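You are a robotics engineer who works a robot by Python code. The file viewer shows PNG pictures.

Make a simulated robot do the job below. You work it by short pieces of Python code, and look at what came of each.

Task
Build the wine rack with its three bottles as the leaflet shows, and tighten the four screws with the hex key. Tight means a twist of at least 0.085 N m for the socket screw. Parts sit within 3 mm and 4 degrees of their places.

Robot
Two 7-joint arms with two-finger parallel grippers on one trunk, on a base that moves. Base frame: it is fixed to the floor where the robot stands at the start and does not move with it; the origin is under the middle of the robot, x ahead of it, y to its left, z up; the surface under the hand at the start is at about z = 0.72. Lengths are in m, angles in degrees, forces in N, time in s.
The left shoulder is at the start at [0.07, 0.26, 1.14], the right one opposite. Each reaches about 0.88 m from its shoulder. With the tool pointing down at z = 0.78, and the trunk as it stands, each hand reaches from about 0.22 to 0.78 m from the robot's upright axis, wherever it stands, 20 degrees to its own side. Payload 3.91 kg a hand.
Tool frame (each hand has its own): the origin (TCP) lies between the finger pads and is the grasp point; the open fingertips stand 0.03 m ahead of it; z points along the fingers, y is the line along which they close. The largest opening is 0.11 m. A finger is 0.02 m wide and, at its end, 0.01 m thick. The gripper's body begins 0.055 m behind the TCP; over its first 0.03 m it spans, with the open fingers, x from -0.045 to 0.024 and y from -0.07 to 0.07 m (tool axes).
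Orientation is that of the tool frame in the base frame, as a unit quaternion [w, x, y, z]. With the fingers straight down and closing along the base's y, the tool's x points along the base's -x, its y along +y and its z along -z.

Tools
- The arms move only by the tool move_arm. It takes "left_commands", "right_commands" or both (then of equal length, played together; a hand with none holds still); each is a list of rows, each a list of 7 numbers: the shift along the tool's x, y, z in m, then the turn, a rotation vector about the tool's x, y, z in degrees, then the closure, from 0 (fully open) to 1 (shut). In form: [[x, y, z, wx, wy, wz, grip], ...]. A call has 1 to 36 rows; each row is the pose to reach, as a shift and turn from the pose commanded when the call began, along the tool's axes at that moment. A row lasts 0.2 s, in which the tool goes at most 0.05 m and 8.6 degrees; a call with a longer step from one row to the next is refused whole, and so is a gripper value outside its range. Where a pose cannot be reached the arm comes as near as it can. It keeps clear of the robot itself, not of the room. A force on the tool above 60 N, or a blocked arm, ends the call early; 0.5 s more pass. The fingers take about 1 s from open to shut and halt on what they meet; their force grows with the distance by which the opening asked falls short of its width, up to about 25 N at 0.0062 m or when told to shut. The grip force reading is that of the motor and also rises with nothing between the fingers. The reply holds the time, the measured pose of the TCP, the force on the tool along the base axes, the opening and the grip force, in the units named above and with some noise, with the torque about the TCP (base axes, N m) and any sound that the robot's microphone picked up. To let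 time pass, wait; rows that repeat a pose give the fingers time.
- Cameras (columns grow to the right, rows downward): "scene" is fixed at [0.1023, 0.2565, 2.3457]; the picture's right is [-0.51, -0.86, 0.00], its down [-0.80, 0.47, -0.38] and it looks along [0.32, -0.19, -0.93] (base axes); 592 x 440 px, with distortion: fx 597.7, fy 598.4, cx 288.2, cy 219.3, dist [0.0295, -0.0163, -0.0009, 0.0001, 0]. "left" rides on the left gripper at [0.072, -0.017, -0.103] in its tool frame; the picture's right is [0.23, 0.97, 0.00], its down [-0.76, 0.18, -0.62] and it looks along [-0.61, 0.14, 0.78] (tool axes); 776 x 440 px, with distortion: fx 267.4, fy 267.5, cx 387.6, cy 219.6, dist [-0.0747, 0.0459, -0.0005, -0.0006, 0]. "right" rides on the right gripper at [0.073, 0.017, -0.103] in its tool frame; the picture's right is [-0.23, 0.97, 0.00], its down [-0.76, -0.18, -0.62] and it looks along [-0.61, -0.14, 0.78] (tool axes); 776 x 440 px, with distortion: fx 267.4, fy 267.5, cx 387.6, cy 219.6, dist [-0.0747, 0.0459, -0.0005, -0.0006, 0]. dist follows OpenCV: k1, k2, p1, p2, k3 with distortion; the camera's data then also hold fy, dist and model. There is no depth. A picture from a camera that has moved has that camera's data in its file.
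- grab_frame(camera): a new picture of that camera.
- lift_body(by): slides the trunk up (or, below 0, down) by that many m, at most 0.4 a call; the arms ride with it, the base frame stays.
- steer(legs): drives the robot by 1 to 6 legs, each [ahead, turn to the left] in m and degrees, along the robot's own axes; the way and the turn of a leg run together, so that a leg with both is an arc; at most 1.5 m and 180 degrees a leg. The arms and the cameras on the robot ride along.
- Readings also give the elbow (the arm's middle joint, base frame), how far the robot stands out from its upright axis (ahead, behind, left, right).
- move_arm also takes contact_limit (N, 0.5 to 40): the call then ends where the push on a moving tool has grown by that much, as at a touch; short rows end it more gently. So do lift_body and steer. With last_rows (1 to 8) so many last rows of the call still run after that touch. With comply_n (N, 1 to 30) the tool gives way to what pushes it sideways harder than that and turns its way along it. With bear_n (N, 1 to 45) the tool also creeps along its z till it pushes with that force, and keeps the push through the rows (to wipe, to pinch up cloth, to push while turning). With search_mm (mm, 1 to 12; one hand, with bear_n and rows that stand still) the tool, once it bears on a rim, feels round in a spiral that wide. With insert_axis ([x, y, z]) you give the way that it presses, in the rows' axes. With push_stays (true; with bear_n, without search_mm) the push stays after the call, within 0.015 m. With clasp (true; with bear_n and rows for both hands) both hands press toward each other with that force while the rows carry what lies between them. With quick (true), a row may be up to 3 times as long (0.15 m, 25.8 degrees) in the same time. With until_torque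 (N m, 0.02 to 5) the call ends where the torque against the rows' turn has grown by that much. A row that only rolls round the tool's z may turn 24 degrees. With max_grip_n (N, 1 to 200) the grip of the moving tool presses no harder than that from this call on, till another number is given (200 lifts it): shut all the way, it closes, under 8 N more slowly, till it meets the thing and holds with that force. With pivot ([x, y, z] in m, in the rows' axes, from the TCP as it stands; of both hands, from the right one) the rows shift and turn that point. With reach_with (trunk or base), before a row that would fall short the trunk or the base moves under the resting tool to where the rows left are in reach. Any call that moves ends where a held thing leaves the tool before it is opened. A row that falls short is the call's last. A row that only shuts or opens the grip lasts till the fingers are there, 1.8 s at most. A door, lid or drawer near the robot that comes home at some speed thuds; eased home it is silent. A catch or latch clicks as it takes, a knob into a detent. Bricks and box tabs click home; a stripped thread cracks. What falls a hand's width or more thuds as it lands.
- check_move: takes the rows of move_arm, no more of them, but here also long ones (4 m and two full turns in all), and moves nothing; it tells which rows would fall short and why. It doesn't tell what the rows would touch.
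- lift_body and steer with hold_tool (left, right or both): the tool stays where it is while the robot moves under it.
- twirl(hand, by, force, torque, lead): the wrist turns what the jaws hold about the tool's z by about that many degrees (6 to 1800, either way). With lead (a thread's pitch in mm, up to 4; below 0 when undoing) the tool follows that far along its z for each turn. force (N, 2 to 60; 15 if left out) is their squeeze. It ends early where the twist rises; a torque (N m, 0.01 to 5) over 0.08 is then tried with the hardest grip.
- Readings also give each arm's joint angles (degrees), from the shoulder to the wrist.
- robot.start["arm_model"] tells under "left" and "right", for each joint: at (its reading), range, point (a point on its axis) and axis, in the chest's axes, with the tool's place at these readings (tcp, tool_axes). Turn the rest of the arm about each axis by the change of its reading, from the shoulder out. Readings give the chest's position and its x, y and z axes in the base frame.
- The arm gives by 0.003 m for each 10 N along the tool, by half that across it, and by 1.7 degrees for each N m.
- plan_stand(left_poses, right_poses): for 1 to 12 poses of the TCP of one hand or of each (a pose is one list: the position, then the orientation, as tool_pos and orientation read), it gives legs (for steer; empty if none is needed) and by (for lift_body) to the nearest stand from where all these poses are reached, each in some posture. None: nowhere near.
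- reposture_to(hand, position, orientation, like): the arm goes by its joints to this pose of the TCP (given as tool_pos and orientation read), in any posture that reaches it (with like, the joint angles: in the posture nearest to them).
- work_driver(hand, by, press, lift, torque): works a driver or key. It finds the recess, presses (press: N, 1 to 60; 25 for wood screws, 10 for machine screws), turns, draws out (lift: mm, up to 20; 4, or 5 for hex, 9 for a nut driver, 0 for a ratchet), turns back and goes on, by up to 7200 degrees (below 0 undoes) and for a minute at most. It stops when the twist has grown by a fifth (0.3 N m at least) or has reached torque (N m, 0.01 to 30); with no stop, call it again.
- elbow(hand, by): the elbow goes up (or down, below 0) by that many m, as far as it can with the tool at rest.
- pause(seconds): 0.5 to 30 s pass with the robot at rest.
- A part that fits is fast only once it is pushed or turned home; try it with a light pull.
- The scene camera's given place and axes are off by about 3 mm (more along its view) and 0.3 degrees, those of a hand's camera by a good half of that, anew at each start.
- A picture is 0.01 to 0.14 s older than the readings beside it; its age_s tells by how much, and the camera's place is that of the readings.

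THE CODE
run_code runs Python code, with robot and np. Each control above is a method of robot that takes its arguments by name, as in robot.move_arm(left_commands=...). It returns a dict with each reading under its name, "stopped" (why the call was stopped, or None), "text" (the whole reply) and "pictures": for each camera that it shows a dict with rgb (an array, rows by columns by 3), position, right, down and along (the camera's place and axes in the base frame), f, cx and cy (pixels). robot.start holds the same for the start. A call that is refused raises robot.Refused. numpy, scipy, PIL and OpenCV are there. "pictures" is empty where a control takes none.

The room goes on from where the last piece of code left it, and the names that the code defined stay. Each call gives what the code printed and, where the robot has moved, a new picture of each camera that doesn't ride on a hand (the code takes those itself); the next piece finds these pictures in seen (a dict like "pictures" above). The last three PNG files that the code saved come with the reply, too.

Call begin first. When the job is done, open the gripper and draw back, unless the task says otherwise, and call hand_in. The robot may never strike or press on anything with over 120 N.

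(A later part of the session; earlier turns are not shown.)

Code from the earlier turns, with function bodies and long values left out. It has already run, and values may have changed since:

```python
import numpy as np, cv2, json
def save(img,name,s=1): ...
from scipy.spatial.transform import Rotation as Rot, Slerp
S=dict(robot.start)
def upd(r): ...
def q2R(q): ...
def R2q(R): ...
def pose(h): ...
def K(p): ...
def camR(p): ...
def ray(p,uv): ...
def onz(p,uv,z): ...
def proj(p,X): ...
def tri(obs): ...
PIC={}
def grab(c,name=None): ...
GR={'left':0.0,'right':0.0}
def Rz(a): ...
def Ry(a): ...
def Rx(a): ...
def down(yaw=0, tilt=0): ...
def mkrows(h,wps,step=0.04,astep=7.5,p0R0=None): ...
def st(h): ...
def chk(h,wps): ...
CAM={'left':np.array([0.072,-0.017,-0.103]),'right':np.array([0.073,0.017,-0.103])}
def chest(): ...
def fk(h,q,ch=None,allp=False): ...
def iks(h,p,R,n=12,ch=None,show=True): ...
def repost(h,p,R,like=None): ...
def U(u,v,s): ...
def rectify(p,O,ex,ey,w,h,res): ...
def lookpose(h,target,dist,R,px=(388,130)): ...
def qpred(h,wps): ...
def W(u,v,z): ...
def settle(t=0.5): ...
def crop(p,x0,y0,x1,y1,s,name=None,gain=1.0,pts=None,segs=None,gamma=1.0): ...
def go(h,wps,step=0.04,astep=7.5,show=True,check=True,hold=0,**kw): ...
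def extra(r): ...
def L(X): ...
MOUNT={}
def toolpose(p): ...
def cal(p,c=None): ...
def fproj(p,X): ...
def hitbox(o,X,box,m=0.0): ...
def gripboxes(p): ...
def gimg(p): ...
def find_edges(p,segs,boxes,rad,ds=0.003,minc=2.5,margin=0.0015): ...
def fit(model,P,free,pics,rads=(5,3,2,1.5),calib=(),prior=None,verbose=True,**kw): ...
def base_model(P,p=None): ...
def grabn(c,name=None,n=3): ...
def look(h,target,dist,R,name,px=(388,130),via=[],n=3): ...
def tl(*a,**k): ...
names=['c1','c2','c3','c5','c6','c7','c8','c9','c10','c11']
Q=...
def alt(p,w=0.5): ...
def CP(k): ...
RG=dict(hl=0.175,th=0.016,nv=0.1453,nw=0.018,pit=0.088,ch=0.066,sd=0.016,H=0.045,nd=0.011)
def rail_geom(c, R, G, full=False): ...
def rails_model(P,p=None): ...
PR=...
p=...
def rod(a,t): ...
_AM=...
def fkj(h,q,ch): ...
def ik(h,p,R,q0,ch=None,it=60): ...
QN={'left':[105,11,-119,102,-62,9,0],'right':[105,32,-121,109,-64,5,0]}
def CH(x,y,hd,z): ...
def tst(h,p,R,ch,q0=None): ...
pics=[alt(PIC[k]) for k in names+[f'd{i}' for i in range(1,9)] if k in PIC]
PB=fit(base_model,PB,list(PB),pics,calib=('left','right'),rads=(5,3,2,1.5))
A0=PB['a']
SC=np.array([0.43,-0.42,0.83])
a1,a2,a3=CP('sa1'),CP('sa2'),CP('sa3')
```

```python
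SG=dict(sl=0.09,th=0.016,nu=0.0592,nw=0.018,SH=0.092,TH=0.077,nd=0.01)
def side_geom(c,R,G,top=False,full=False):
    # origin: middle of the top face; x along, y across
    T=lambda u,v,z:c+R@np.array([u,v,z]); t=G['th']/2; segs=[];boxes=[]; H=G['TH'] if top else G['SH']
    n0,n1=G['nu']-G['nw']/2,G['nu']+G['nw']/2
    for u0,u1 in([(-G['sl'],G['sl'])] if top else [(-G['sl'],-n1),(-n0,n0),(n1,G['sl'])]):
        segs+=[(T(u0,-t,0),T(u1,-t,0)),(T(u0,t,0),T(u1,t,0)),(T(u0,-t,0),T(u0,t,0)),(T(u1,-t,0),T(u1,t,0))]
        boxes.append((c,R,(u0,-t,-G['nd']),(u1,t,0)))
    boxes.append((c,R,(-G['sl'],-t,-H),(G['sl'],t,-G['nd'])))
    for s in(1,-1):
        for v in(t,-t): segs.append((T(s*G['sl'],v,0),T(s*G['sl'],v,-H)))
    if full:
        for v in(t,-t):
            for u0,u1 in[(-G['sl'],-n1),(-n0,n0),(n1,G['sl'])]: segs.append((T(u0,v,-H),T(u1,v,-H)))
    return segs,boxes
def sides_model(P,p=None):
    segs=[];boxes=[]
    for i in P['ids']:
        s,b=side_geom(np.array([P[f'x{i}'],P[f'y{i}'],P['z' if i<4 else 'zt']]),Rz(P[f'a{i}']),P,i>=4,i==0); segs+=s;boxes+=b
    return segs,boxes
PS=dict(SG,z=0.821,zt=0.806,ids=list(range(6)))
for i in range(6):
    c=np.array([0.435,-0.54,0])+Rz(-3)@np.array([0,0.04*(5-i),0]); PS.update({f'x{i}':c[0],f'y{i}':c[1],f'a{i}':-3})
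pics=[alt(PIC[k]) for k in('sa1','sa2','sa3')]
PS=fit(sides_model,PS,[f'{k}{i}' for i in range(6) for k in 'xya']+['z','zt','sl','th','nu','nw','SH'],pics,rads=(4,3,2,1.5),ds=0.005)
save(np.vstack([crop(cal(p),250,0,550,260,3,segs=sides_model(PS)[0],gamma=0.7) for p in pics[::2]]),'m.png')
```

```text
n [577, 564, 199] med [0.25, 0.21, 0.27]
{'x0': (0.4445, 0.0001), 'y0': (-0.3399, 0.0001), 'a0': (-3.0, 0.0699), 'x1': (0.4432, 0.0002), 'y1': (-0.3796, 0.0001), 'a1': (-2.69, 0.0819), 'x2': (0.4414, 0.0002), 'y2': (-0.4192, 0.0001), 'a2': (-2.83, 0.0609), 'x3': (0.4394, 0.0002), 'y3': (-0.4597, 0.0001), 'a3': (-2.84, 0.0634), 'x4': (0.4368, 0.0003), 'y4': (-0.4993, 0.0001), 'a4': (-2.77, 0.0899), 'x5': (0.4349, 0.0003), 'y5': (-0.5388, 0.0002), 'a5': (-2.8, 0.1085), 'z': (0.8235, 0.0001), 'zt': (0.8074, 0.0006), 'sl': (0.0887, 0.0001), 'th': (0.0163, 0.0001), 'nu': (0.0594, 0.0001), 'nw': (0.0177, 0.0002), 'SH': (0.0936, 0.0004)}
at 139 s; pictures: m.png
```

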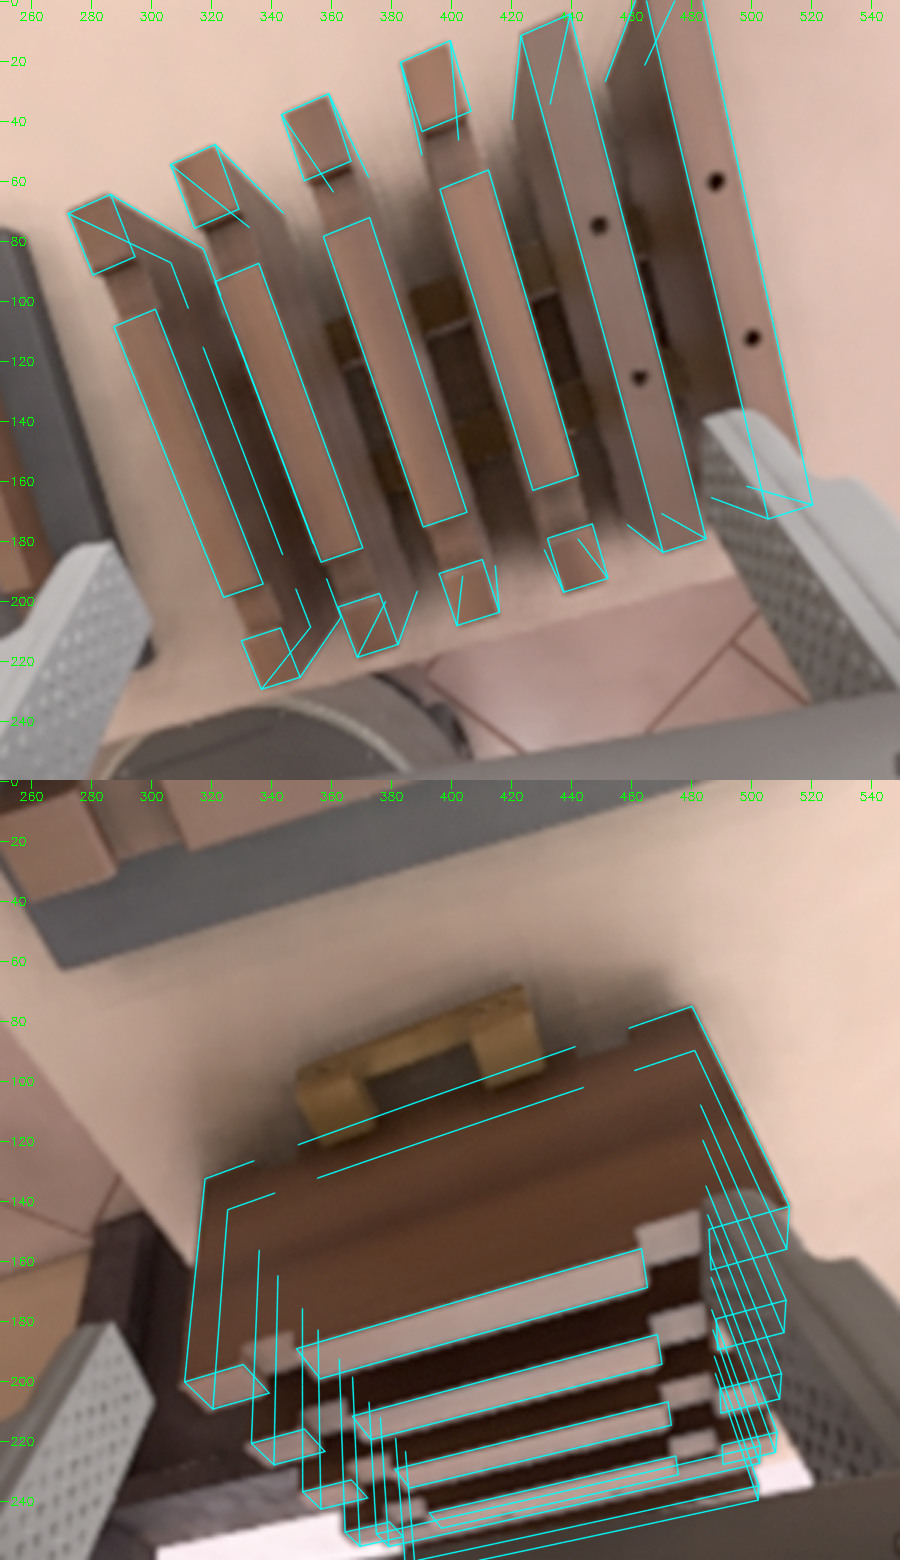

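```python
CAM0=dict(CAM); MNT={}
for h in('left','right'):
    ps=[p for p in PIC.values() if p.get('cam')==h and 'quat' in p]
    Rm=Rot.from_matrix([q2R(p['quat']).T@camR(p) for p in ps]).mean().as_matrix()
    ts=np.array([q2R(p['quat']).T@(p['position']-p['tcp']) for p in ps])
    print(h,len(ps),ts.mean(0),ts.std(0),np.degrees(Rot.from_matrix(Rm@MOUNT[h][1].T).as_rotvec()))
    MNT[h]=(ts.mean(0),Rm)
MOUNT=dict(MNT)
def est(h,p=None):
    if p is None: p=grab(h); tp,tR=pose(h)
    else: tp,tR=p['tcp'],q2R(p['quat'])
    Rc=camR(p)@MOUNT[h][1].T
    R=Rot.from_matrix([tR,Rc]).mean().as_matrix()
    return 0.5*(tp+p['position']-R@MOUNT[h][0]),R
def alt(p):
    if 'tcp' not in p or p.get('alt'): return p
    h=p['cam']; t,R=est(h,p); q=dict(p); q['position']=t+R@MOUNT[h][0]; q['right'],q['down'],q['along']=(R@MOUNT[h][1]).T; q['alt']=True; return q
def rel(h,d=(0,0,0),rot=(0,0,0),g=None,n=None,hold=2,show=True,step=0.03,**kw):
    # shift d and turn rot (rotation vector, degrees) in base axes, from the commanded pose
    p,R=pose(h); d=np.array(d,float); rot=np.array(rot,float); g=GR[h] if g is None else g
    n=n or max(1,int(np.ceil(max(np.linalg.norm(d)/step,np.linalg.norm(rot)/7))))
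    rows=[[*map(float,R.T@d*i/n),*map(float,R.T@rot*i/n),float(g)] for i in range(1,n+1)]; rows+=[rows[-1]]*hold
    r=upd(robot.move_arm(**{h+'_commands':rows},**kw)); GR[h]=g
    if show or r['stopped']: st(h)
    extra(r); return r
def fine(h,p,R,it=2,tol=0.0008,show=True):
    for i in range(it+1):
        t,Rr=est(h); d=np.array(p)-t; rv=np.degrees(Rot.from_matrix(R@Rr.T).as_rotvec())
        if i==it or(np.linalg.norm(d)<tol and np.linalg.norm(rv)<0.15): break
        rel(h,d*(1 if i==0 else .7),rv*(1 if i==0 else .7),hold=3,show=False)
    if show: print('fine',h,'left over',np.round(d*1000,1),np.round(rv,2))
def gv(gap): return 1-gap/0.11
pics=[alt(PIC[k]) for k in names+[f'd{i}' for i in range(1,9)] if k in PIC]
PB=fit(base_model,PB,list(PB),pics,calib=('left','right'),rads=(2,1.5))
go('right',[([0.46,-0.33,1.02],down(180,-10))],show=False)
R=down(270+PR['a5']); c=np.array([PR['x5'],PR['y5'],0.88])
go('left',[([0.5,0.35,0.97],down(170)),(c,R)],hold=2); fine('left',c,R)
p=grabn('left','p1'); Q=fit(rails_model,PR,['x5','y5','x4','y4','a4','a5','z'],[alt(p)],rads=(3,2,1.5),ds=0.005)
crop(cal(alt(p)),0,0,776,290,2,'m.png',segs=rails_model(Q)[0]);
```

```text
left 13 [ 0.0731 -0.0167 -0.1032] [0.0007 0.0013 0.0007] [ 0.0164 -0.0577  0.116 ]
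right 10 [ 0.0728  0.0172 -0.1029] [0.0009 0.001  0.0008] [-0.0503  0.0044 -0.0957]
n [436, 300, 373, 421, 368, 309, 277, 286, 305, 263, 451, 430, 320, 292, 330, 307, 198] med [0.24, 0.2, 0.28, 0.32, 0.3, 0.16, 0.29, 0.19, 0.55, 0.24, 0.2, 0.26, 0.3, 0.23, 0.08, 0.21, 0.22]
{'x': (0.4991, 0.0), 'y': (-0.0817, 0.0), 'a': (-9.42, 0.0195), 'bu': (0.1046, 0.0001), 'bv': (0.1797, 0.0001), 'zb': (0.7394, 0.0001), 'zs': (0.7668, 0.0001), 'nu': (0.0592, 0.0001), 'nw': (0.0173, 0.0001), 'sv': (0.1447, 0.0), 'th': (0.0165, 0.0), 'sl': (0.0899, 0.0001)}
left [ 1.1423 -0.0362 -2.7203] [-0.0272 -0.1754  0.0083]
right [ 0.7337  0.3351 -1.093 ] [-0.0527  0.2616 -0.012 ]
Traceback (most recent call last):
  File "code36", line 38, in <module>
    go('left',[([0.5,0.35,0.97],down(170)),(c,R)],hold=2); fine('left',c,R)
    ~~^^^^^^^^^^^^^^^^^^^^^^^^^^^^^^^^^^^^^^^^^^^^^^^^^^^
  File "code19", line 8, in go
    if 'every row is in reach' not in c['text']: raise RuntimeError(c['text'])
                                                 ^^^^^^^^^^^^^^^^^^^^^^^^^^^^^
RuntimeError: left hand would fall short: row 26, 27, 28 (row 26: joint 3, 7 at its end (1 is at the shoulder); short by 0.004 m and 140.0 degrees; another posture of the arm reaches the last pose; with reach_with the robot looks for a place from which the rows are in reach)
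at 140 s; pictures: scene
```

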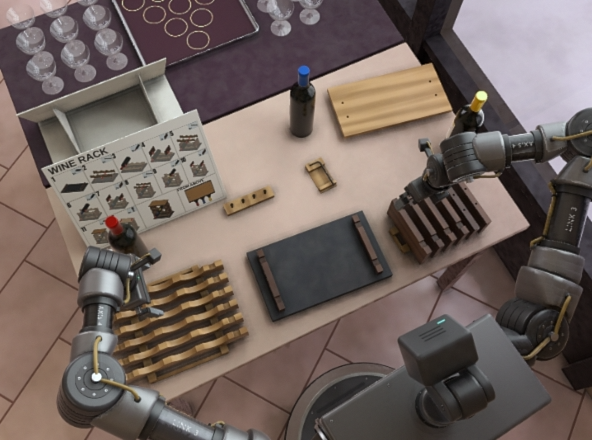

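```python
R=down(270+PR['a5']); c=np.array([PR['x5'],PR['y5'],0.88])
go('left',[([0.5,0.35,0.97],down(170))],hold=1,show=False)
go('left',[(c,R)],hold=2); fine('left',c,R)
p=grabn('left','p1'); Q=fit(rails_model,PR,['x5','y5','x4','y4','a4','a5','z'],[alt(p)],rads=(3,2,1.5),ds=0.005)
crop(cal(alt(p)),0,0,776,290,2,'m.png',segs=rails_model(Q)[0]);
```

```text
left p [0.4609 0.3563 0.8797] z [-0.0056  0.0004 -1.    ] x [ 0.1551  0.9879 -0.0004] F [0.5, 0.2, 0.8] T [-0.03, 0.0, -0.01] gap 0.1099 gf 0.0 q [95.6, 50.1, -114.9, 111.0, -69.7, -3.6, 50.4] stop: None
fine left left over [ 0.5  0.4 -1.2] [0.25 0.2  0.05]
n [444] med [0.25]
{'x5': (0.4606, 0.0001), 'y5': (0.3555, 0.0002), 'x4': (0.5001, 0.0001), 'y4': (0.3501, 0.0003), 'a4': (-8.98, 0.0613), 'a5': (-9.0, 0.0694), 'z': (0.7744, 0.0001)}
at 149 s; pictures: scene, m.png
```

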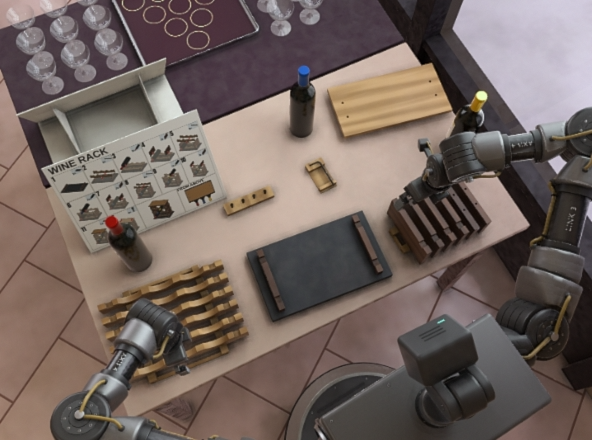

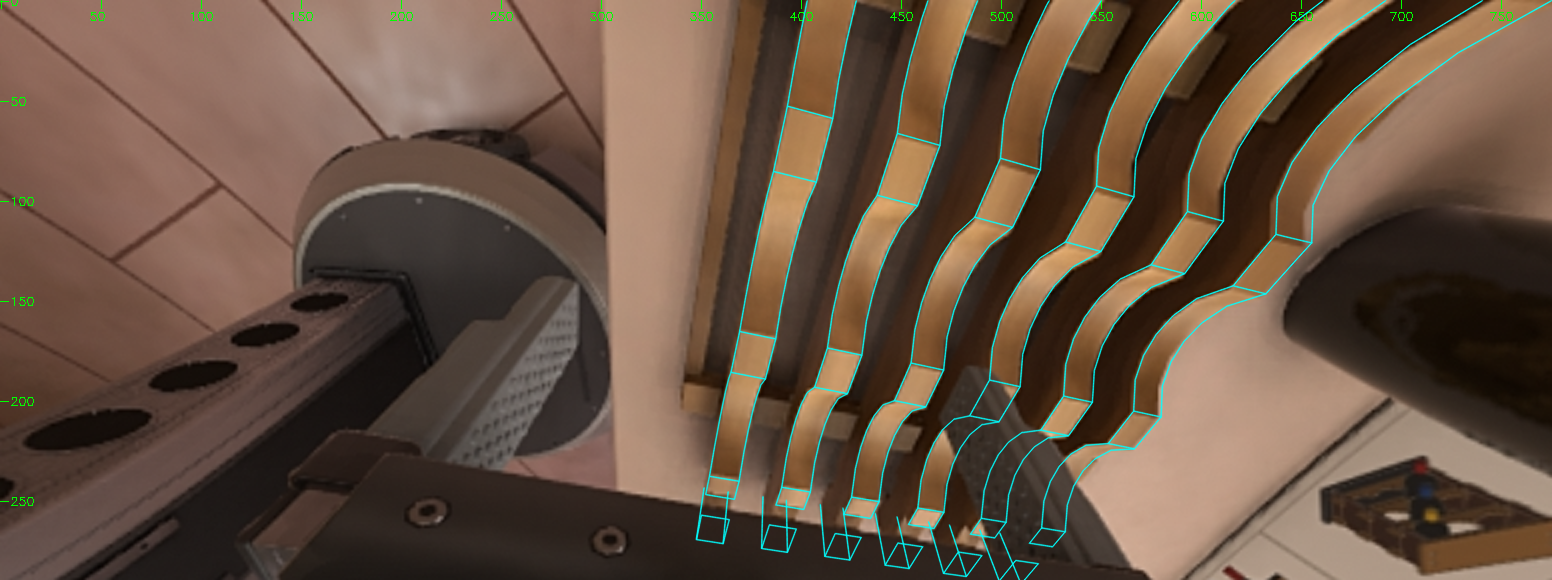

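```python
pics=[alt(PIC[k]) for k in('ra1','ra2','ra3','p1','rails1')if 'tcp' in PIC[k]]
PR=fit(rails_model,PR,[f'{k}{i}' for i in range(6) for k in 'xya']+['z'],pics,rads=(2,1.5),ds=0.006)
def grip(h,g,**kw):
    r=upd(robot.move_arm(**{h+'_commands':[[0,0,0,0,0,0,float(g)]]*3},**kw)); GR[h]=g; st(h); extra(r); return r
grip('left',gv(0.028))
R=down(270+PR['a5']); c=np.array([PR['x5'],PR['y5'],0.80])
go('left',[(c,R)],hold=2,step=0.02); fine('left',c,R,it=1)
p=grabn('left','p2')
rel('left',(0,0,0.765-est('left')[0][2]),contact_limit=4)
p3=grabn('left','p3')
save(np.vstack([crop(cal(alt(x)),0,0,776,290,2,segs=rails_model(PR)[0]) for x in(p,p3)]),'m.png')
```

```text
n [612, 530, 503, 364] med [0.27, 0.24, 0.73, 0.26]
{'x0': (0.6577, 0.0001), 'y0': (0.3266, 0.0001), 'a0': (-8.79, 0.033), 'x1': (0.6183, 0.0), 'y1': (0.3328, 0.0001), 'a1': (-8.81, 0.0316), 'x2': (0.5789, 0.0001), 'y2': (0.3391, 0.0001), 'a2': (-8.87, 0.0362), 'x3': (0.5398, 0.0001), 'y3': (0.3451, 0.0002), 'a3': (-8.88, 0.0536), 'x4': (0.5004, 0.0001), 'y4': (0.3509, 0.0002), 'a4': (-8.9, 0.0551), 'x5': (0.4612, 0.0001), 'y5': (0.3576, 0.0002), 'a5': (-8.86, 0.0653), 'z': (0.7735, 0.0001)}
left p [0.4601 0.3583 0.8808] z [-0.0056  0.0004 -1.    ] x [ 0.1551  0.9879 -0.0004] F [-0.3, 0.1, 0.2] T [-0.01, 0.01, 0.02] gap 0.0278 gf 0.1 q [95.6, 50.5, -114.8, 111.1, -69.7, -3.7, 50.2] stop: None
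left p [0.4636 0.3578 0.7977] z [ 0.0048  0.0067 -1.    ] x [0.1551 0.9879 0.0074] F [-0.2, 0.6, -1.6] T [-0.03, -0.01, 0.02] gap 0.0278 gf 0.0 q [86.9, 47.5, -118.2, 104.0, -60.7, -9.5, 45.7] stop: None
fine left left over [ 1.1  0.4 -0.9] [0.12 0.13 0.14]
left p [0.4588 0.3569 0.7648] z [-0.0002 -0.0028 -1.    ] x [ 0.1579  0.9875 -0.0028] F [-0.8, 0.3, 0.7] T [-0.01, 0.01, -0.01] gap 0.0278 gf 0.1 q [82.3, 46.6, -118.4, 100.5, -57.1, -11.0, 42.9] stop: None
at 155 s; pictures: scene, m.png
```

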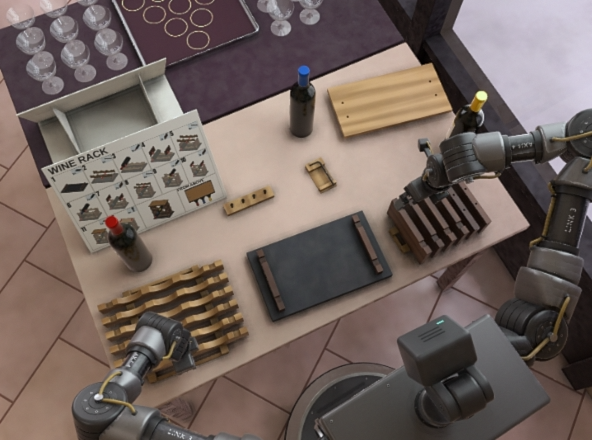

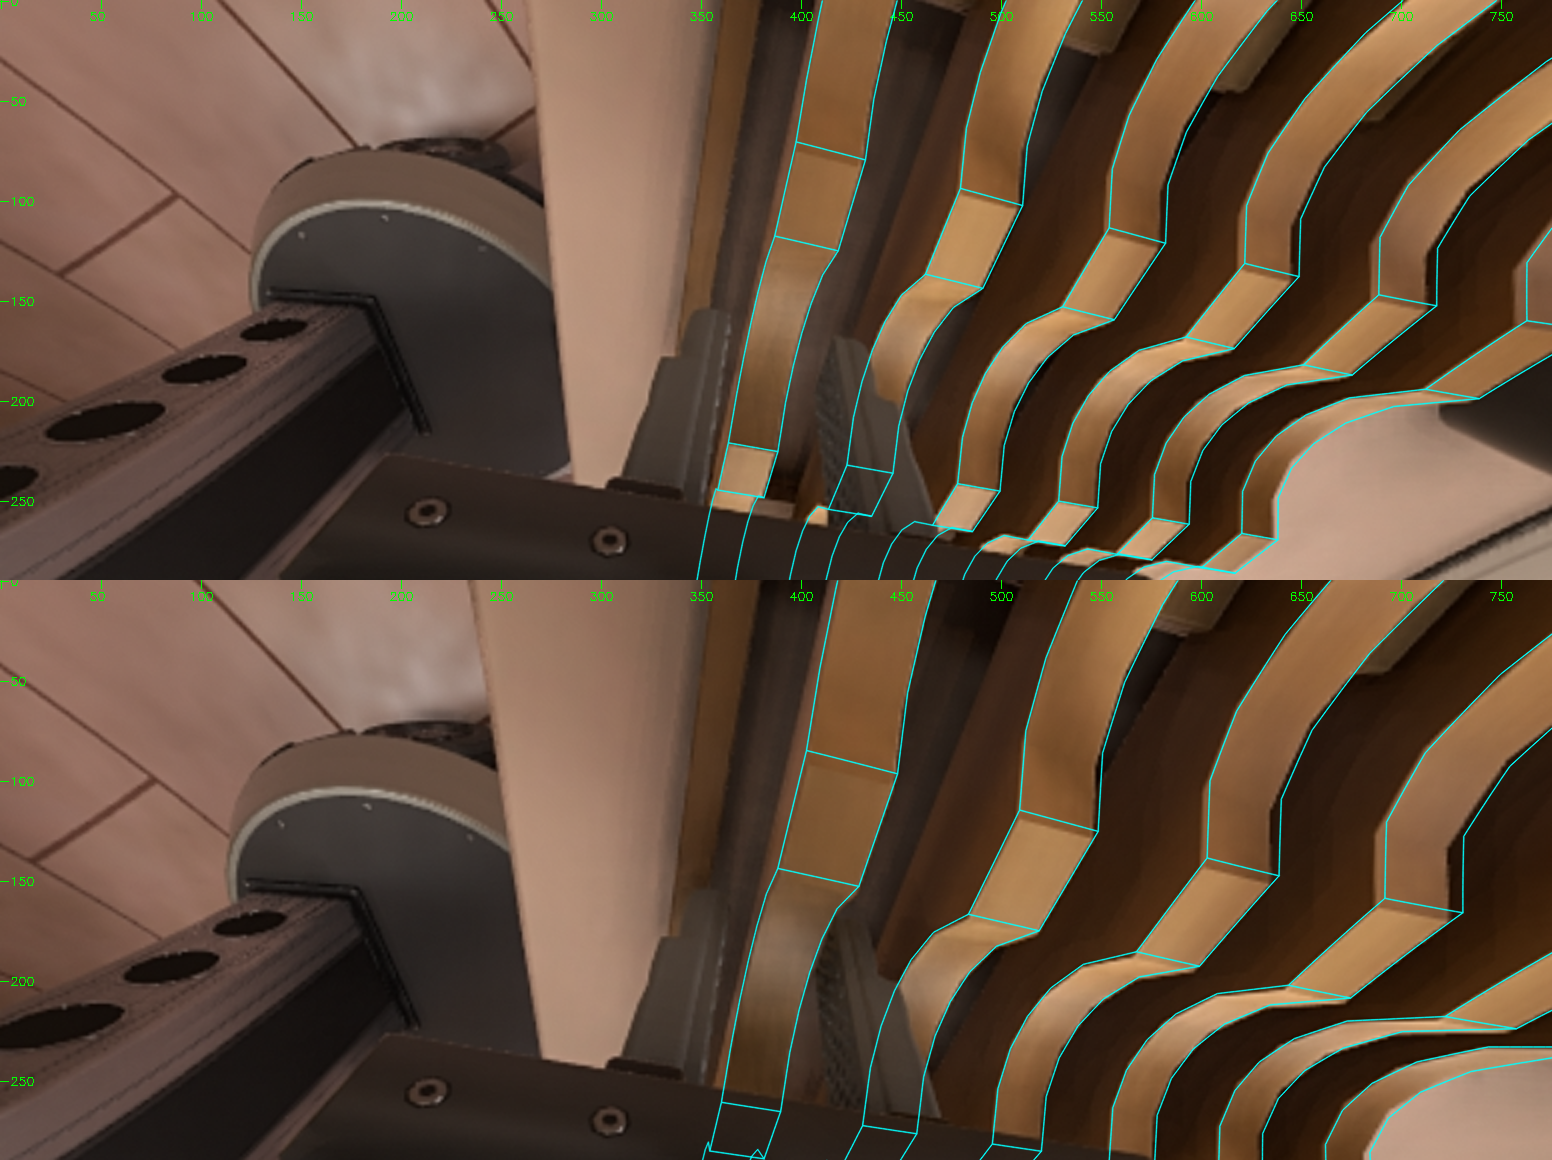

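```python
c=np.array([PR['x5'],PR['y5'],0.765]); R=down(270+PR['a5'])
fine('left',c,R,it=1)
grip('left',1.0); settle(); print(S['left_mean force'])
rel('left',(0,0,0.012),n=3,contact_limit=8); settle(); print(S['left_mean force'])
rel('left',(0,0,0.05),n=4); settle(); print(S['left_mean force'])
p=grabn('left','p4')
def inhand(geom,h,**gk):
    def m(P,p):
        t,R=est(h,p if p['cam']==h else None) if 'tR' not in P else P['tR']
        return geom(t+R@np.array([P['hx'],P['hy'],P['hz']]),R@Rot.from_rotvec(np.radians([P['rx'],P['ry'],P['rz']])).as_matrix()@P['R0'],P,**gk)
    return m
RG.update(th=0.0162,nv=0.1447,nw=0.0173,pit=0.0884,ch=0.0669,sd=0.0188,H=0.0435)
HR=dict(RG,hx=0,hy=0,hz=-0.0085,rx=0,ry=0,rz=0,R0=down(270).T)
HR=fit(inhand(rail_geom,'left'),HR,['hx','hy','hz','rx','ry','rz'],[alt(p)],rads=(6,4,2,1.5),ds=0.002,prior=dict(hy=0.001,rx=0.3,rz=0.3))
crop(cal(alt(p)),0,0,776,290,2,'m.png',segs=inhand(rail_geom,'left')(HR,p)[0]);
```

```text
fine left left over [-1.6 -1.4 -0.2] [ 0.18  0.04 -0.3 ]
left p [0.4623 0.3594 0.7652] z [ 0.0011 -0.0043 -1.    ] x [ 0.1495  0.9888 -0.0041] F [-1.2, 0.7, 0.2] T [0.06, 0.02, -0.04] gap 0.0154 gf 24.4 q [82.3, 46.6, -118.3, 99.6, -57.1, -10.5, 42.7] stop: None
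[0.48, -0.09, -0.56]
left p [0.4606 0.3595 0.777 ] z [ 0.0011 -0.0043 -1.    ] x [ 0.1495  0.9888 -0.0041] F [0.0, 0.1, -1.1] T [0.0, -0.02, -0.01] gap 0.0154 gf 25.8 q [83.5, 47.3, -117.8, 101.2, -58.5, -10.3, 43.6] stop: None
[-0.04, -0.2, -1.56]
left p [0.4612 0.3595 0.8271] z [ 0.0011 -0.0043 -1.    ] x [ 0.1495  0.9888 -0.0041] F [0.2, 0.1, -0.6] T [0.03, -0.03, -0.01] gap 0.0154 gf 25.0 q [90.1, 49.3, -117.2, 106.9, -63.7, -7.5, 47.3] stop: None
[-0.29, -0.27, -1.28]
n [62] med [0.13]
{'hx': (0.0007, 0.0004), 'hy': (-0.0029, 0.0002), 'hz': (-0.0164, 0.0012), 'rx': (-3.34, 0.4578), 'ry': (0.545, 1.0792), 'rz': (0.3397, 0.2333)}
at 161 s; pictures: scene, m.png
```

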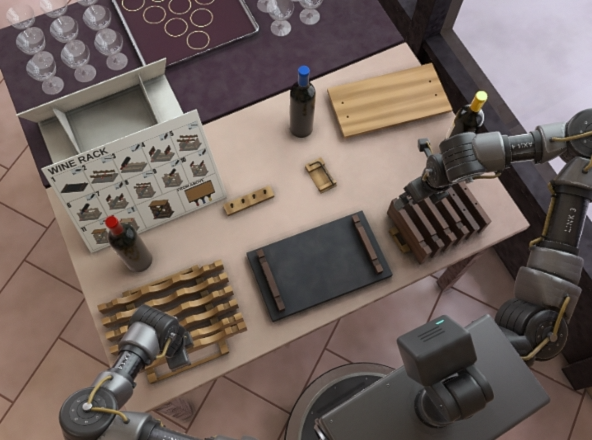

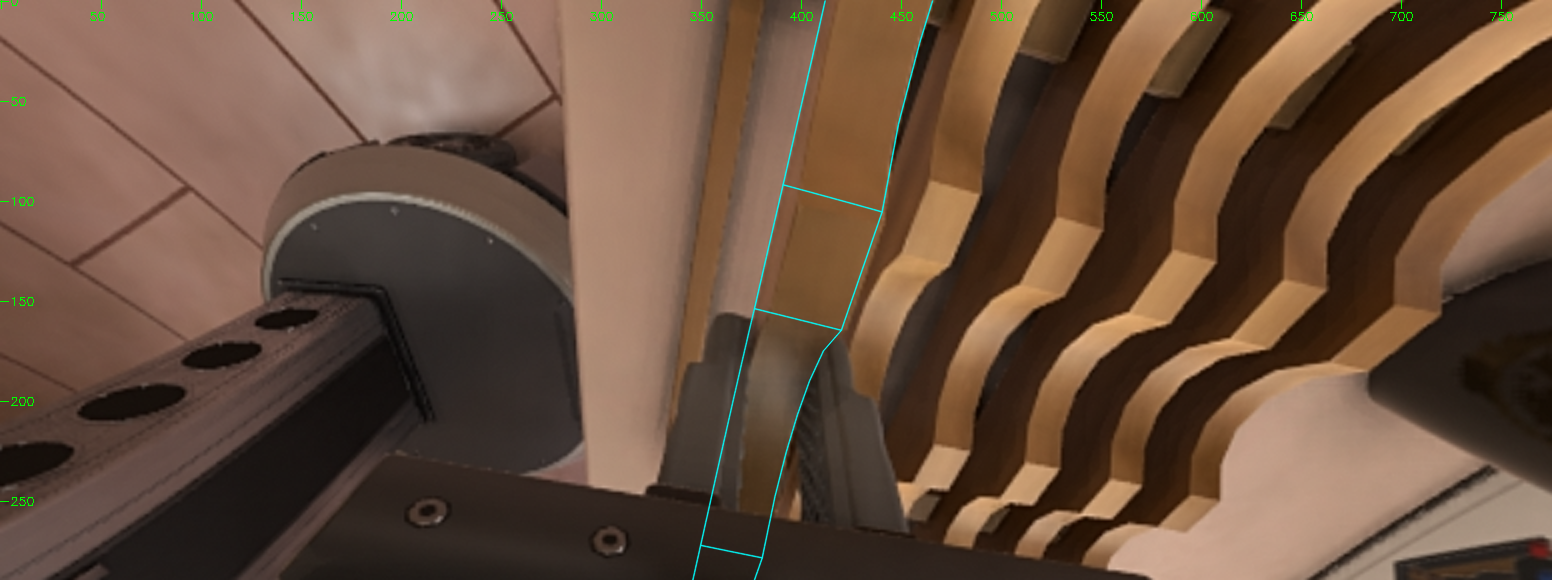

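```python
C0=np.array([PB['x'],PB['y'],0.72]); A0=PB['a']
NU=0.0592; NV=0.1447
R=down(270+A0)
go('left',[([0.461,0.359,0.88],R),(W(NU,0.002,0.16),R),(W(NU,0.002,0.095),R)],hold=2,step=0.03)
p=tl('right',W(NU,-0.11,0.055),0.24,down(120,5),'v1',px=(388,135),via=[([0.5,-0.33,0.98],down(140,0))])
def relmodel(geom,**gk):
    def m(P,p):
        s,b=geom(np.array([P['px'],P['py'],P['pz']]),Rz(P['pa'])@Rx(P['prx'])@Ry(P['pry']),P,**gk)
        s2,b2=base_model(P); return s+s2,b+b2+P.get('occ',[])
    return m
t,Rr=est('left')
P=dict(PB); P.update({k:v for k,v in RG.items() if k not in('th','nw')}); P.update(px=t[0],py=t[1]-0.002,pz=t[2]+0.0085,pa=A0,prx=0,pry=0)
crop(cal(alt(p)),150,0,650,280,3,'m.png',segs=relmodel(rail_geom,full=True)(P,p)[0]);
crop(cal(alt(p)),150,0,650,280,3,'m2.png');
```

```text
Traceback (most recent call last):
  File "code40", line 5, in <module>
    go('left',[([0.461,0.359,0.88],R),(W(NU,0.002,0.16),R),(W(NU,0.002,0.095),R)],hold=2,step=0.03)
    ~~^^^^^^^^^^^^^^^^^^^^^^^^^^^^^^^^^^^^^^^^^^^^^^^^^^^^^^^^^^^^^^^^^^^^^^^^^^^^^^^^^^^^^^^^^^^^^
  File "code19", line 8, in go
    if 'every row is in reach' not in c['text']: raise RuntimeError(c['text'])
                                                 ^^^^^^^^^^^^^^^^^^^^^^^^^^^^^
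RuntimeError: left hand would fall short: row 20, 21, 22, 23 (row 20: joint 2 at its end (1 is at the shoulder); short by 0.007 m and 0.0 degrees; the last pose is in reach with the trunk moved by -0.05 m; with reach_with the robot looks for a place from which the rows are in reach)
at 161 s; pictures: scene
```

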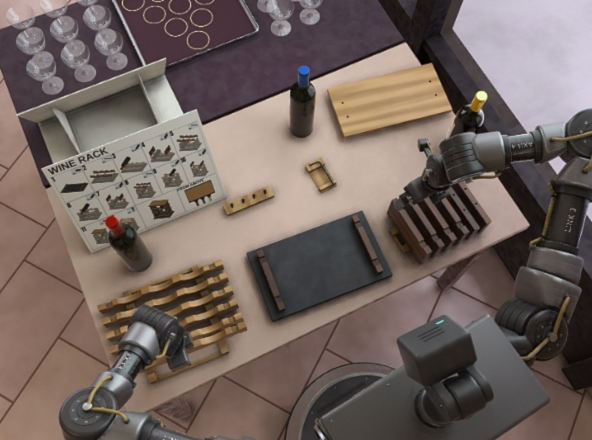

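```python
def swivel(h,p,R,ch=None,q0=None):
    ch=ch or chest(); q,e,m=ik(h,np.array(p),R,q0 or QN[h],ch); out=[]
    if e>0.002: print('no ik',np.round(q)); return
    rg=_AM[h]['rg']
    for s in(1,-1):
        qq=q.copy(); prev=None
        for k in range(60):
            pp,RR,J,P=fkj(h,qq,ch); n=np.linalg.svd(J)[2][-1]
            if prev is None: n=n*s*np.sign(n[0])
            elif n@prev<0: n=-n
            prev=n
            if k%4==0: out.append((s*k,np.round(qq),np.round(P[3],2),round(float(np.min(np.minimum(qq-rg[:,0],rg[:,1]-qq))))))
            qq=qq+n*3
            pp,RR,J,P=fkj(h,qq,ch); qq=qq+np.degrees(np.linalg.pinv(J)@np.r_[p-pp,Rot.from_matrix(R@RR.T).as_rotvec()])
            if (qq<rg[:,0]).any() or (qq>rg[:,1]).any(): break
    for o in sorted(out,key=lambda o:o[0]): print(o)
print(S['chest position'],S['left_elbow'])
for u in(NU,-NU):
    swivel('left',W(u,0,0.06),R); print()
```

```text
[0.001, -0.0002, 1.2135] [0.3377, 0.5299, 1.1987]
no ik [  78.  -23. -130.   30.  -62.   23.   58.]

(-8, array([ 71., -11., -97.,  71., -81., -17.,  73.]), array([0.41, 0.16, 1.09]), 3)
(-4, array([  75.,  -12., -104.,   73.,  -75.,  -11.,   76.]), array([0.42, 0.15, 1.11]), 9)
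(0, array([  79.,  -13., -111.,   75.,  -69.,   -6.,   80.]), array([0.42, 0.14, 1.13]), 10)
(0, array([  79.,  -13., -111.,   75.,  -69.,   -6.,   80.]), array([0.42, 0.14, 1.13]), 10)
(4, array([  83.,  -15., -118.,   77.,  -63.,   -1.,   84.]), array([0.42, 0.14, 1.15]), 8)
(8, array([  86.,  -17., -125.,   78.,  -57.,    3.,   88.]), array([0.42, 0.13, 1.17]), 6)
(12, array([  90.,  -19., -131.,   80.,  -50.,    7.,   92.]), array([0.42, 0.11, 1.19]), 4)
(16, array([  93.,  -22., -137.,   81.,  -42.,   10.,   97.]), array([0.41, 0.1 , 1.21]), 1)
at 161 s; pictures: none, as the robot has not moved
```

```python
def marg(h,p,R,ch,q0=None):
    q,e,m=ik(h,np.array(p),R,q0 or QN[h],ch,it=40); 
    return round(m) if e<0.002 else -1
res=[]
for x in (0,0.04,0.08):
 for y in(0,-0.04,-0.08):
  for hd in (0,-5,-10):
   for z in (1.14,):
    ch=CH(x,y,hd,z)
    v=[marg('left',p,down(261),ch) for p in[(0.658,0.327,0.763),(0.5,0.357,0.763),W(0.059,0,0.06),W(-0.059,0,0.06)]]+[marg('right',p,down(171),ch) for p in[(0.44,-0.34,0.82),(0.435,-0.54,0.8),W(0,0.145,0.13),W(0,-0.145,0.13)]]
    res.append((min(v),x,y,hd,z,v))
for r in sorted(res,reverse=True)[:12]: print(r)
```

```text
(6, 0.08, 0, 0, 1.14, [17, 15, 6, 8, 9, 9, 12, 12])
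(6, 0.08, 0, -5, 1.14, [16, 14, 13, 12, 13, 11, 6, 17])
(6, 0.08, -0.04, 0, 1.14, [16, 15, 13, 13, 7, 10, 6, 13])
(5, 0.04, 0, -5, 1.14, [16, 15, 12, 14, 14, 12, 5, 17])
(5, 0.04, -0.04, 0, 1.14, [16, 16, 11, 15, 14, 11, 5, 17])
(4, 0.04, 0, 0, 1.14, [16, 16, 4, 9, 13, 10, 12, 16])
(3, 0, 0, -5, 1.14, [16, 16, 9, 16, 15, 13, 3, 17])
(3, 0, -0.04, 0, 1.14, [15, 16, 8, 16, 15, 12, 3, 17])
(1, 0.08, 0, -10, 1.14, [16, 14, 17, 17, 15, 12, 1, 18])
(0, 0.08, -0.04, -5, 1.14, [16, 14, 17, 17, 12, 11, 0, 18])
(-1, 0.08, -0.04, -10, 1.14, [16, 14, 18, 18, 16, 13, -1, 19])
(-1, 0.08, -0.08, 0, 1.14, [16, 15, 17, 18, 6, 10, -1, 16])
at 161 s; pictures: none, as the robot has not moved
```

```python
rel('left',(0,0,0.11),show=False)
rel('right',(0,0,0.04),show=False)
r=upd(robot.steer(legs=[[0,-9.4]])); print(r['stopped'],S['robot x, y, heading'],S['chest position'],S['chest axes']); extra(r)
r=upd(robot.lift_body(by=-0.04)); settle(); print(S['chest position'])
R=down(270+A0)
go('left',[(W(NU,0.002,0.17),R),(W(NU,0.002,0.095),R)],hold=2,step=0.03)
p=tl('right',W(NU,-0.11,0.055),0.24,down(120,5),'v1',px=(388,135),via=[([0.5,-0.33,0.98],down(140,0))])
def relmodel(geom,**gk):
    def m(P,p):
        s,b=geom(np.array([P['px'],P['py'],P['pz']]),Rz(P['pa'])@Rx(P['prx'])@Ry(P['pry']),P,**gk)
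        s2,b2=base_model(P); return s+s2,b+b2+P.get('occ',[])
    return m
t,Rr=est('left')
P=dict(PB); P.update({k:v for k,v in RG.items() if k not in('th','nw')}); P.update(px=t[0],py=t[1]-0.002,pz=t[2]+0.0085,pa=A0,prx=0,pry=0)
crop(cal(alt(p)),150,0,650,280,3,'m.png',segs=relmodel(rail_geom,full=True)(P,p)[0]);
crop(cal(alt(p)),150,0,650,280,3,'m2.png');
```

```text
None [-0.0001, -0.0034, -9.5] [0.0003, -0.0013, 1.2135] [[0.9866, -0.1629, -0.0002], [0.1629, 0.9866, 0.001], [0.0, -0.001, 1.0]]
[0.0019, -0.0004, 1.174]
left p [ 0.5563 -0.0865  0.8111] z [ 0.0028 -0.0002 -1.    ] x [0.1705 0.9854 0.0002] F [0.5, 0.4, -1.6] T [-0.01, -0.01, 0.0] gap 0.0154 gf 24.5 q [90.6, -6.4, -117.1, 65.8, -65.1, 11.3, 74.1] stop: None
v1 tcp [ 0.5459 -0.2192  0.8967] err [-2.   0.3  2. ] [-0.11  0.22  0.11] camdiff base [ 1.7  0.1 -0.4] rot [ 0.22 -0.06 -0.04]
at 173 s; pictures: scene, m.png, m2.png
```

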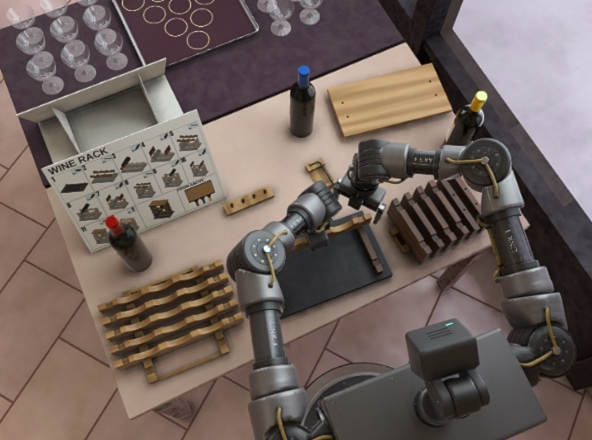

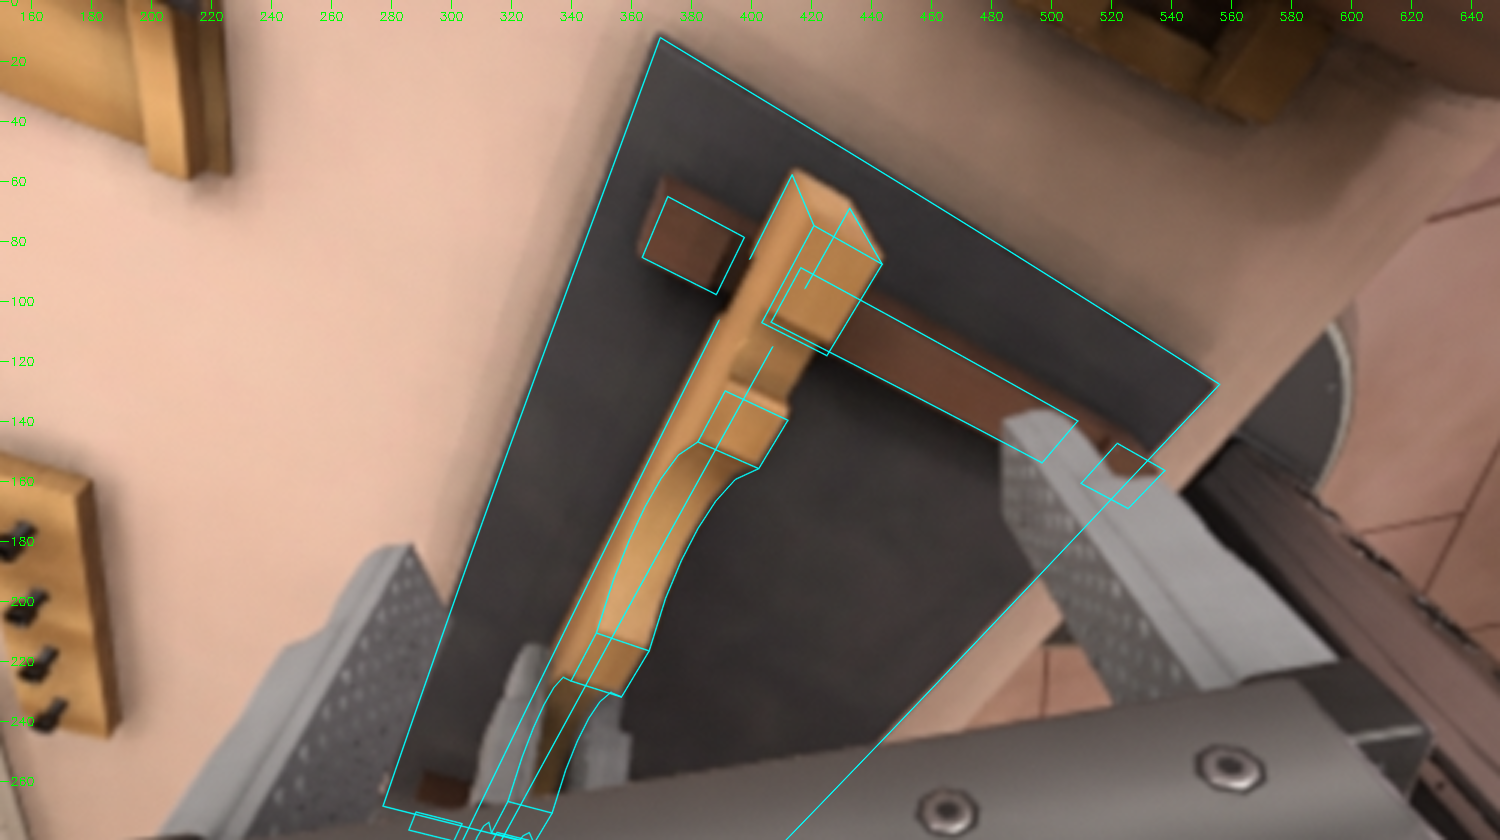

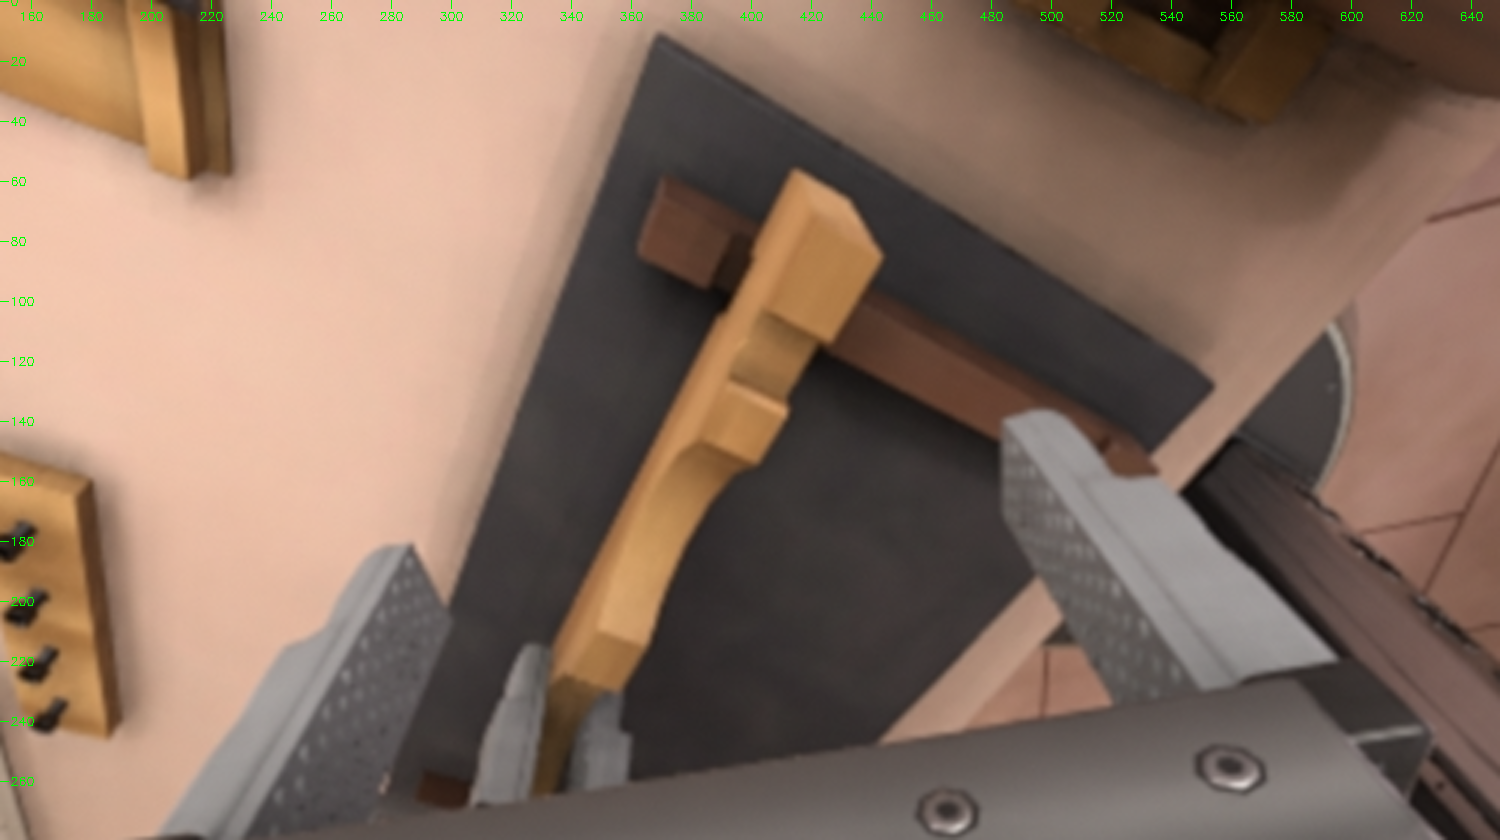

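```python
def base2(P,p=None):
    Q=dict(PB); Q.update(x=P['x'],y=P['y'],a=P['a'],zb=PB['zb']+P['dz'],zs=PB['zs']+P['dz']); return base_model(Q)
def partRT(P): return np.array([P['px'],P['py'],P['pz']]),Rz(P['pa'])@Rx(P['prx'])@Ry(P['pry'])
def heldrail(P,p=None):
    s,b=rail_geom(*partRT(P),RG,full=True); s2,b2=base2(P); return s+s2,b+b2+P.get('occ',[])
def meas_rail(p,off=0.0,show=True):
    t,Rr=est('left'); occ=gripboxes(grabn('left',n=1))
    P=dict(x=PB['x'],y=PB['y'],a=PB['a'],dz=0,px=t[0],py=t[1]+off,pz=t[2]+0.0085,pa=A0,prx=0,pry=0,occ=occ)
    P=fit(heldrail,P,['x','y','a','dz','px','py','pz','pa','prx'],[alt(p)],rads=(4,3,2,1.5),prior=dict(dz=0.0007,pz=0.0007,prx=0.3))
    c,R=partRT(P); out=[]
    for s in(1,-1):
        X=Rz(P['a']).T@(c+R@np.array([0,s*NV,-RG['H']])-np.array([P['x'],P['y'],PB['zs']+P['dz']])); out.append(X)
    print('left end',np.round(out[0]*1000,1),'right end',np.round(out[1]*1000,1),'tcp in rack',np.round(L(t)*1000,1),'tool yaw',round(np.degrees(np.arctan2(Rr[1,0],Rr[0,0]))-90,2))
    if show: crop(cal(alt(p)),250,0,600,280,4,'m.png',segs=heldrail(P)[0])
    return P,out
P,out=meas_rail(p,-0.002)
```

```text
n [369] med [0.21]
{'x': (0.5005, 0.0001), 'y': (-0.0829, 0.0001), 'a': (-9.48, 0.0417), 'dz': (0.0011, 0.0003), 'px': (0.5577, 0.0002), 'py': (-0.0907, 0.0001), 'pz': (0.8207, 0.0004), 'pa': (-9.63, 0.1075), 'prx': (-0.5677, 0.2577)}
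left end [ 58.1 146.    7.9] right end [  57.3 -143.4   10.8] tcp in rack [57.4  4.2 92.3] tool yaw -9.32
at 173 s; pictures: m.png
```

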